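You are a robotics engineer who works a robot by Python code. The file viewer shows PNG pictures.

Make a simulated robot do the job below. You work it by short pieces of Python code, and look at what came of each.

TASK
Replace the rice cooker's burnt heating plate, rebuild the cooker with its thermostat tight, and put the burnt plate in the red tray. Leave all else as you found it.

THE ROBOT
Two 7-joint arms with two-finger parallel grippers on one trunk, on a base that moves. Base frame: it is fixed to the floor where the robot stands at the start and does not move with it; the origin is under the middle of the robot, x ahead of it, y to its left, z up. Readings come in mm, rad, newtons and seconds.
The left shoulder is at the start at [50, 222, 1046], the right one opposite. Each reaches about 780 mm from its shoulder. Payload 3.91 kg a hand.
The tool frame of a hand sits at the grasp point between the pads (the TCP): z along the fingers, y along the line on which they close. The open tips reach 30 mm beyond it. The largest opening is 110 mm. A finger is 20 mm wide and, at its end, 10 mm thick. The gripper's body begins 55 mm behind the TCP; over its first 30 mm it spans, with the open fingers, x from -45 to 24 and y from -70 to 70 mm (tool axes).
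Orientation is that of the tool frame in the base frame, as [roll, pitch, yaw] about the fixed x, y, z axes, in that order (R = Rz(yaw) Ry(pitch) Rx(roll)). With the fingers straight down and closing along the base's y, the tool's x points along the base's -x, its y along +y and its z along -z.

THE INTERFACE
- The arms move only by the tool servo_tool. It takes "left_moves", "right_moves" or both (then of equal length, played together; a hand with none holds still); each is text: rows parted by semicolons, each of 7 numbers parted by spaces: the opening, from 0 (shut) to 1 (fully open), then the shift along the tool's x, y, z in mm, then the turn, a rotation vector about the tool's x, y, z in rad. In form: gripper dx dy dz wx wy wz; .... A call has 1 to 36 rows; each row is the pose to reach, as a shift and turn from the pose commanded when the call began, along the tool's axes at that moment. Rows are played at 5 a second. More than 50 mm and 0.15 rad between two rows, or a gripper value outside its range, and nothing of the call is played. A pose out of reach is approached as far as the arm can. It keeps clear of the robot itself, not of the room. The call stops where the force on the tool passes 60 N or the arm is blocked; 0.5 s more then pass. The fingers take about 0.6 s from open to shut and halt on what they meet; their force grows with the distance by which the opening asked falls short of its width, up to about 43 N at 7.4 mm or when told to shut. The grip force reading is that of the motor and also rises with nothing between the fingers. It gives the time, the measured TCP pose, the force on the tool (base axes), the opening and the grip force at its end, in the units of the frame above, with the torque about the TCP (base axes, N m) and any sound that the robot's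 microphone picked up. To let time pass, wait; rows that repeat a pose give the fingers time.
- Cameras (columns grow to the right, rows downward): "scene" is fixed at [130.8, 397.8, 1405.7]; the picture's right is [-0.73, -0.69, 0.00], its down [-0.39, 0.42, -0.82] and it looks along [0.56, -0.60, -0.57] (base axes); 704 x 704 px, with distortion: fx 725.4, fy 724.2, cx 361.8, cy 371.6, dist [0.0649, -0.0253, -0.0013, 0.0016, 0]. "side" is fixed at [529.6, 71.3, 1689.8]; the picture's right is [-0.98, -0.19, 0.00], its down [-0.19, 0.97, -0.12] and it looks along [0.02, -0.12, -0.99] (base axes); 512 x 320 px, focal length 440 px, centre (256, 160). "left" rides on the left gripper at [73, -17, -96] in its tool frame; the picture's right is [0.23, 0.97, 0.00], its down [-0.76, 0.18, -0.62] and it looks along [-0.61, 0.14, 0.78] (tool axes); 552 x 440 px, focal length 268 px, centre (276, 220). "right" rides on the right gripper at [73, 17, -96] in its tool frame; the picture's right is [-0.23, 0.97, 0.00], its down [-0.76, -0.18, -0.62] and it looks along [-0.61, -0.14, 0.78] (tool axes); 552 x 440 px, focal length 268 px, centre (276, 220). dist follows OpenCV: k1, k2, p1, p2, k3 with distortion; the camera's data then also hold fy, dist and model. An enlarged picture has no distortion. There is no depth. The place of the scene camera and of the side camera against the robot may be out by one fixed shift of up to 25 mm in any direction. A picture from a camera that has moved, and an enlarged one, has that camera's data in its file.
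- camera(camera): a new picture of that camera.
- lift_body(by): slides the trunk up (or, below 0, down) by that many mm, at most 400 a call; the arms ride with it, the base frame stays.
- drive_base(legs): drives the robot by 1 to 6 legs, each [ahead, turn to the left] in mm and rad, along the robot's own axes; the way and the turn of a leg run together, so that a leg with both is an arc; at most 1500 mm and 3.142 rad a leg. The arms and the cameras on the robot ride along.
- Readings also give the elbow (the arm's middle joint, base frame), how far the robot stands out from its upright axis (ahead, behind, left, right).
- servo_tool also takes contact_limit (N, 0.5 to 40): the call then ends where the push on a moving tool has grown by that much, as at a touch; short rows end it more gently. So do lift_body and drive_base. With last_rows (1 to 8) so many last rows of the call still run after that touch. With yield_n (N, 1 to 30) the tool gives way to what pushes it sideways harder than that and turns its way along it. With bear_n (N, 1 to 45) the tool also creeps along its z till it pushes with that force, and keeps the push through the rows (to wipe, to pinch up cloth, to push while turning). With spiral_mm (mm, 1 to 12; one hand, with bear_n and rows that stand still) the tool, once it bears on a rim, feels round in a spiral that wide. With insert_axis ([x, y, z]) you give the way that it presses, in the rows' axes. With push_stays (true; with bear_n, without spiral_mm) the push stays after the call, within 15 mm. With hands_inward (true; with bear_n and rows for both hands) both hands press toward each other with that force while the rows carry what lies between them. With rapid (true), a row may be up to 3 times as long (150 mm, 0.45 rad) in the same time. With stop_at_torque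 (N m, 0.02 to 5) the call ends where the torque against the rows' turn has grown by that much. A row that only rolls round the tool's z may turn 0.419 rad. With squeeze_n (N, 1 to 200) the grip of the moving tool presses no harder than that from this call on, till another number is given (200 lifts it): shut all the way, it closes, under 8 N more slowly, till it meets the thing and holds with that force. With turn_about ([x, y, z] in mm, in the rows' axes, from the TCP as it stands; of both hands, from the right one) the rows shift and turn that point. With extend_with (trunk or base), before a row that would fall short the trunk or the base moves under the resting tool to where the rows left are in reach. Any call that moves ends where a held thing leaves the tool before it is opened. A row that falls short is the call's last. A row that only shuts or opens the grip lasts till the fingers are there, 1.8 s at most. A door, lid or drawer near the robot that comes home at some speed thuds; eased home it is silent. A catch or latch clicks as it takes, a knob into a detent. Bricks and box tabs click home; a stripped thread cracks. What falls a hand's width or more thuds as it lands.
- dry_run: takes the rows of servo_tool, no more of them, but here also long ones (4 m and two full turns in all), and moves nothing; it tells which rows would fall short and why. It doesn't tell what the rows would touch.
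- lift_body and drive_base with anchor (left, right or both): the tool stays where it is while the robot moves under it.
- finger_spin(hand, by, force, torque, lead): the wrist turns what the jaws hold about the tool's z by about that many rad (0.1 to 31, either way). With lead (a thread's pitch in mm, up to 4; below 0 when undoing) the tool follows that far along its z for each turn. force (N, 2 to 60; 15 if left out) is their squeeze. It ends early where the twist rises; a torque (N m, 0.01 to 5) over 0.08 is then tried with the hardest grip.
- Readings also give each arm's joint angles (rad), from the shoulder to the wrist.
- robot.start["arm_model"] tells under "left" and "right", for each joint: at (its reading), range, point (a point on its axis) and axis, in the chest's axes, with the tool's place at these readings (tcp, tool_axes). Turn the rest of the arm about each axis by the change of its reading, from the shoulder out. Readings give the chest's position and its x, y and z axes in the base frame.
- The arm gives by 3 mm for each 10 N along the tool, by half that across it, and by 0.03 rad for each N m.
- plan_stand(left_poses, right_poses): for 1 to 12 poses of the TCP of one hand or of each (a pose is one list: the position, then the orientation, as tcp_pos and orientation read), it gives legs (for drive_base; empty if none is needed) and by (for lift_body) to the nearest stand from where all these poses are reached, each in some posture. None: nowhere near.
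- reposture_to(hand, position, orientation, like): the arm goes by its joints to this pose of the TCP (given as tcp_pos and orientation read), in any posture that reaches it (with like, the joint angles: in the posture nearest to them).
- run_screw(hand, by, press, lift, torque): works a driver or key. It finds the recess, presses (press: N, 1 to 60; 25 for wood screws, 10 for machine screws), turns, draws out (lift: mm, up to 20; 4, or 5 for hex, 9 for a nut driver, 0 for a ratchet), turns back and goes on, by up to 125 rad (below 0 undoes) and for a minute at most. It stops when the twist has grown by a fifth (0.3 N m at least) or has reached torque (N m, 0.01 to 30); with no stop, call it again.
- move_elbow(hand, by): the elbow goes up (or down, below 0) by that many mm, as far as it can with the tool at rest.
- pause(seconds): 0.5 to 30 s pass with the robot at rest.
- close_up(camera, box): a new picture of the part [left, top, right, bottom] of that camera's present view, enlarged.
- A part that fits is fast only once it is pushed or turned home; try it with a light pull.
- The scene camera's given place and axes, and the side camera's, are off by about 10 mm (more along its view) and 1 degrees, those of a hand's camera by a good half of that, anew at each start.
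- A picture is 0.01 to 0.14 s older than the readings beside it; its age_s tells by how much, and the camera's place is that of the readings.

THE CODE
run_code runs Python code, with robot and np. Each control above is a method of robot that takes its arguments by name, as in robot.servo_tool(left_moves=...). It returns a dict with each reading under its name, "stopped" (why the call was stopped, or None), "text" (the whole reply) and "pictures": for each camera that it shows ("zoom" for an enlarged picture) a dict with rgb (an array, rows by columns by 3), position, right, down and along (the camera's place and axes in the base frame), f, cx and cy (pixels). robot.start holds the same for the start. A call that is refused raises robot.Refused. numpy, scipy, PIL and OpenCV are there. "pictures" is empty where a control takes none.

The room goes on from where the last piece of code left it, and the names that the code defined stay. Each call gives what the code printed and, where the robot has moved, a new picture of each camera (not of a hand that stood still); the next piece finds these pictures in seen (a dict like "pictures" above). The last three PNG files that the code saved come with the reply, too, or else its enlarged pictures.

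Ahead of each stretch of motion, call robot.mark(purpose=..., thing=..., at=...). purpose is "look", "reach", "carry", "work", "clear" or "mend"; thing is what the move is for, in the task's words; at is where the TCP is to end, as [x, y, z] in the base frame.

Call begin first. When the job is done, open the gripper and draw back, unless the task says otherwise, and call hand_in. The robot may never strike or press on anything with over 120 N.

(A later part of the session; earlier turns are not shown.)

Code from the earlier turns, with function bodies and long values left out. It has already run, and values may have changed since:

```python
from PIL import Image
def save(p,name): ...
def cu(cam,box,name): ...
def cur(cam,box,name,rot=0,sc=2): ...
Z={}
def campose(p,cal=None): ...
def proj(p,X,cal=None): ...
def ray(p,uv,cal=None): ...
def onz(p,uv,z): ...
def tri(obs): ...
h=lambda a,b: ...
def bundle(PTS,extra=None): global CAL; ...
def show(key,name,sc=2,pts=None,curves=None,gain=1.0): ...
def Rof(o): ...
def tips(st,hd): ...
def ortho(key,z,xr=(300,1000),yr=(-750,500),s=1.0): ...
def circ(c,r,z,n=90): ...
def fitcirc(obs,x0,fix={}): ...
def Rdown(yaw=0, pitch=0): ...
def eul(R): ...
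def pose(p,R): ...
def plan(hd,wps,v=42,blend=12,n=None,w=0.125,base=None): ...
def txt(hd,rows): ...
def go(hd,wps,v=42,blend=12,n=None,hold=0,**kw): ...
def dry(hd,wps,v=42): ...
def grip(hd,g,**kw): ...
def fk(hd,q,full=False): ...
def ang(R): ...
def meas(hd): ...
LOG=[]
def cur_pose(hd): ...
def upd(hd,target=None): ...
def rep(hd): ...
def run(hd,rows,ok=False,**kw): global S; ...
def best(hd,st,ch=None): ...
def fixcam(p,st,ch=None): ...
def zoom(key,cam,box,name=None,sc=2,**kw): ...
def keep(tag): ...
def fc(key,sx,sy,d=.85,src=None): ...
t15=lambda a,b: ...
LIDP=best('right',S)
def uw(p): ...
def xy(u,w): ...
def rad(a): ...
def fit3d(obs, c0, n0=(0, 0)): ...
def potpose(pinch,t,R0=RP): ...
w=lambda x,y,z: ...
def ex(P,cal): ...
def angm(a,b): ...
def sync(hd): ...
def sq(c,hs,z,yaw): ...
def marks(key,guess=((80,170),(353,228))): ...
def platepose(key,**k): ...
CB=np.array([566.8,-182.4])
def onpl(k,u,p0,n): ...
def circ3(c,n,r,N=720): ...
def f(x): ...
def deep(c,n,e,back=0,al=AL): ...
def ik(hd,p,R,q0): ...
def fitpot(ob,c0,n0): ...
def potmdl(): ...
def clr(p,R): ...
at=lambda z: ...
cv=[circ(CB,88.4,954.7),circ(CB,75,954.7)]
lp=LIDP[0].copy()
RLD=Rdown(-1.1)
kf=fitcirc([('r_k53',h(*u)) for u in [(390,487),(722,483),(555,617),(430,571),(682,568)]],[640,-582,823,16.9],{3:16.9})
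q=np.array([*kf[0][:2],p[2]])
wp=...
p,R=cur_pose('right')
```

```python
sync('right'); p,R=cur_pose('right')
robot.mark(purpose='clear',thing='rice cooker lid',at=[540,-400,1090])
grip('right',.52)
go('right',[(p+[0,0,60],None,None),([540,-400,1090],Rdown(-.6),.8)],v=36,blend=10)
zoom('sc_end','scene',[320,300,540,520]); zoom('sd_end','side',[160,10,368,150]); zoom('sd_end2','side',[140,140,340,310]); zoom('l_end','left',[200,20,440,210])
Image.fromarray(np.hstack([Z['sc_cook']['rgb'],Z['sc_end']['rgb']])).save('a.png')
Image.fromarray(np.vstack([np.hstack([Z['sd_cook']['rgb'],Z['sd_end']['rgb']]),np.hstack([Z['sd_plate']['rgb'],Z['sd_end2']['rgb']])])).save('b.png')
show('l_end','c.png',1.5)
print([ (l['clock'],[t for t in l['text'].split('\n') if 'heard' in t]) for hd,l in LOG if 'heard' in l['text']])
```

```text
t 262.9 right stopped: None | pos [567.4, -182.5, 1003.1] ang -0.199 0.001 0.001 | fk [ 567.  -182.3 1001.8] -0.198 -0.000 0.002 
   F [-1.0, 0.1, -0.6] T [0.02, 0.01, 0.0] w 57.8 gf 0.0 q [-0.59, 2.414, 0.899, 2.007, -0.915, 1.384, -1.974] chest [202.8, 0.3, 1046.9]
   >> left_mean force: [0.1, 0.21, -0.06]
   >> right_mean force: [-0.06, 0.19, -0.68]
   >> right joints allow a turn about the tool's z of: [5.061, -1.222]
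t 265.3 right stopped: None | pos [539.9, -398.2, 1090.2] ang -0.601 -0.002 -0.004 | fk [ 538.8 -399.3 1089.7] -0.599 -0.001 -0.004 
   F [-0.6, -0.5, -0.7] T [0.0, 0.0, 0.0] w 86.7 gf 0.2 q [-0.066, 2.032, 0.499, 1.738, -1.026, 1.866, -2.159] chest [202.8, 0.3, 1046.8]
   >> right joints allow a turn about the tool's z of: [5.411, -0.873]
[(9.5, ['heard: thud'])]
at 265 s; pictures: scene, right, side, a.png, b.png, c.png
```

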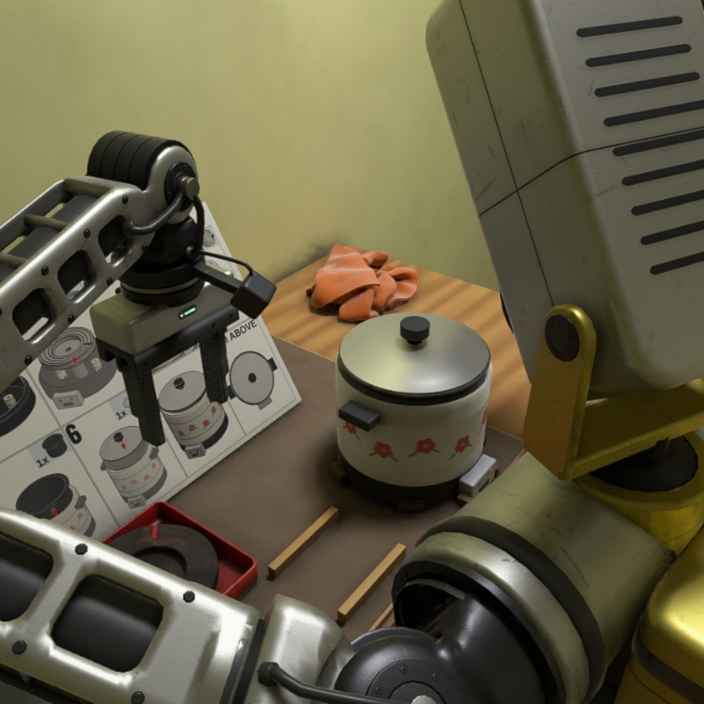

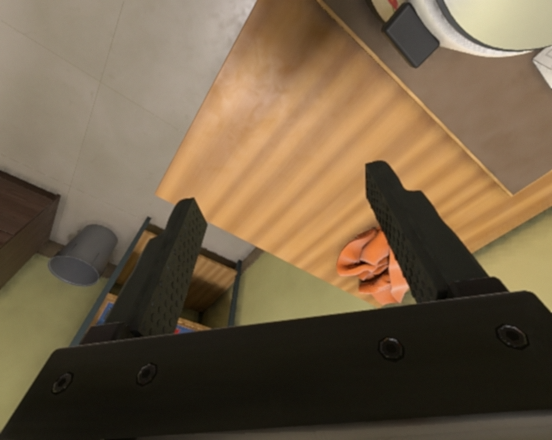

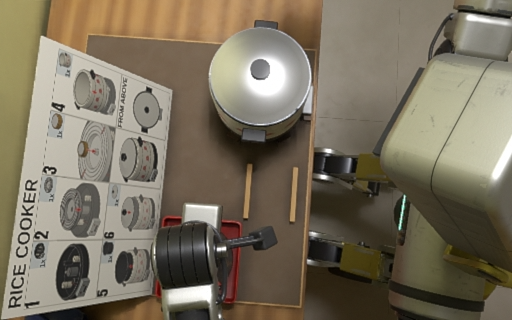

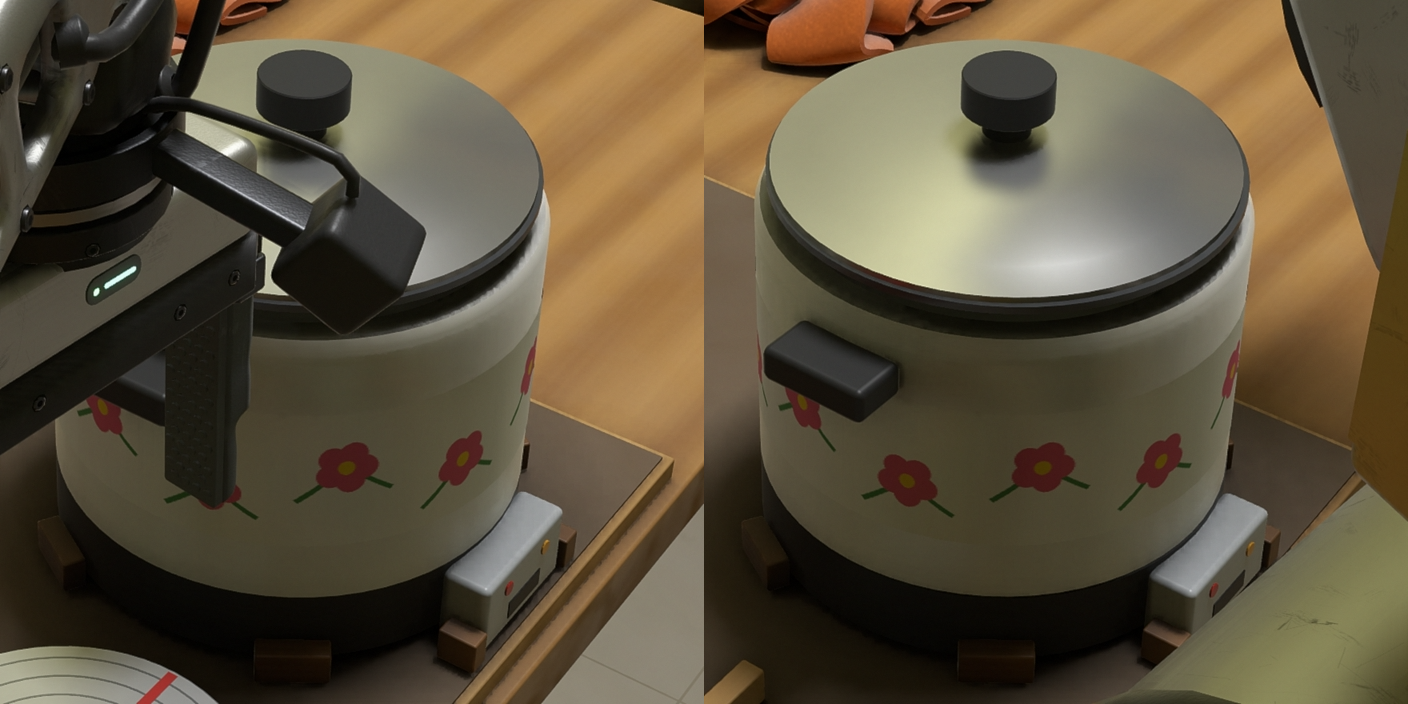

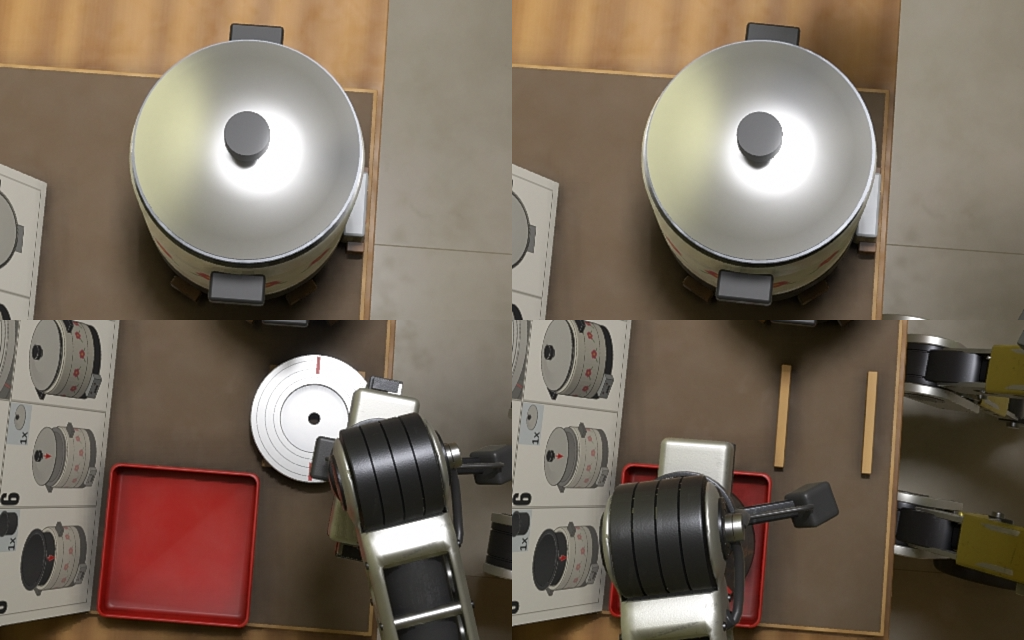

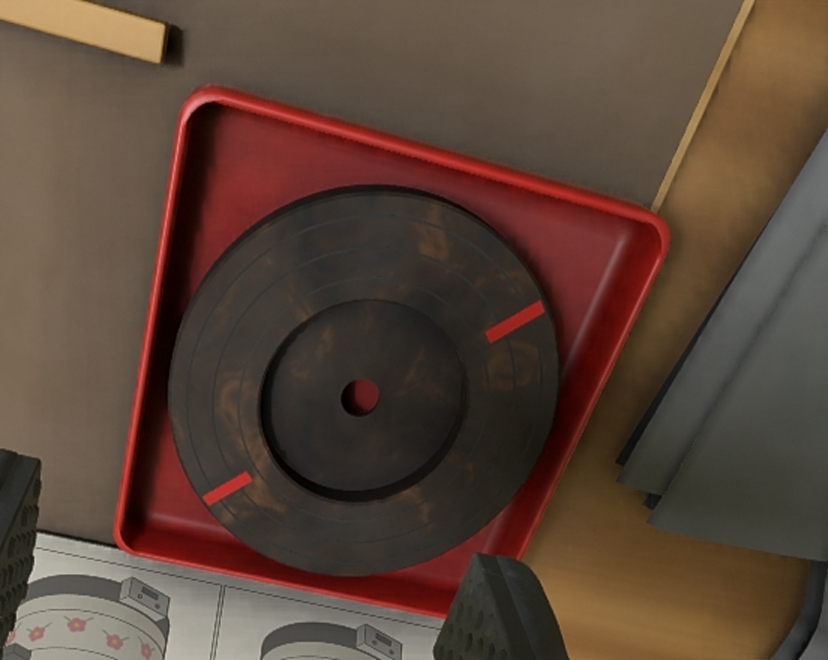

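Request:
hand_in()

```text
Handed in.
```

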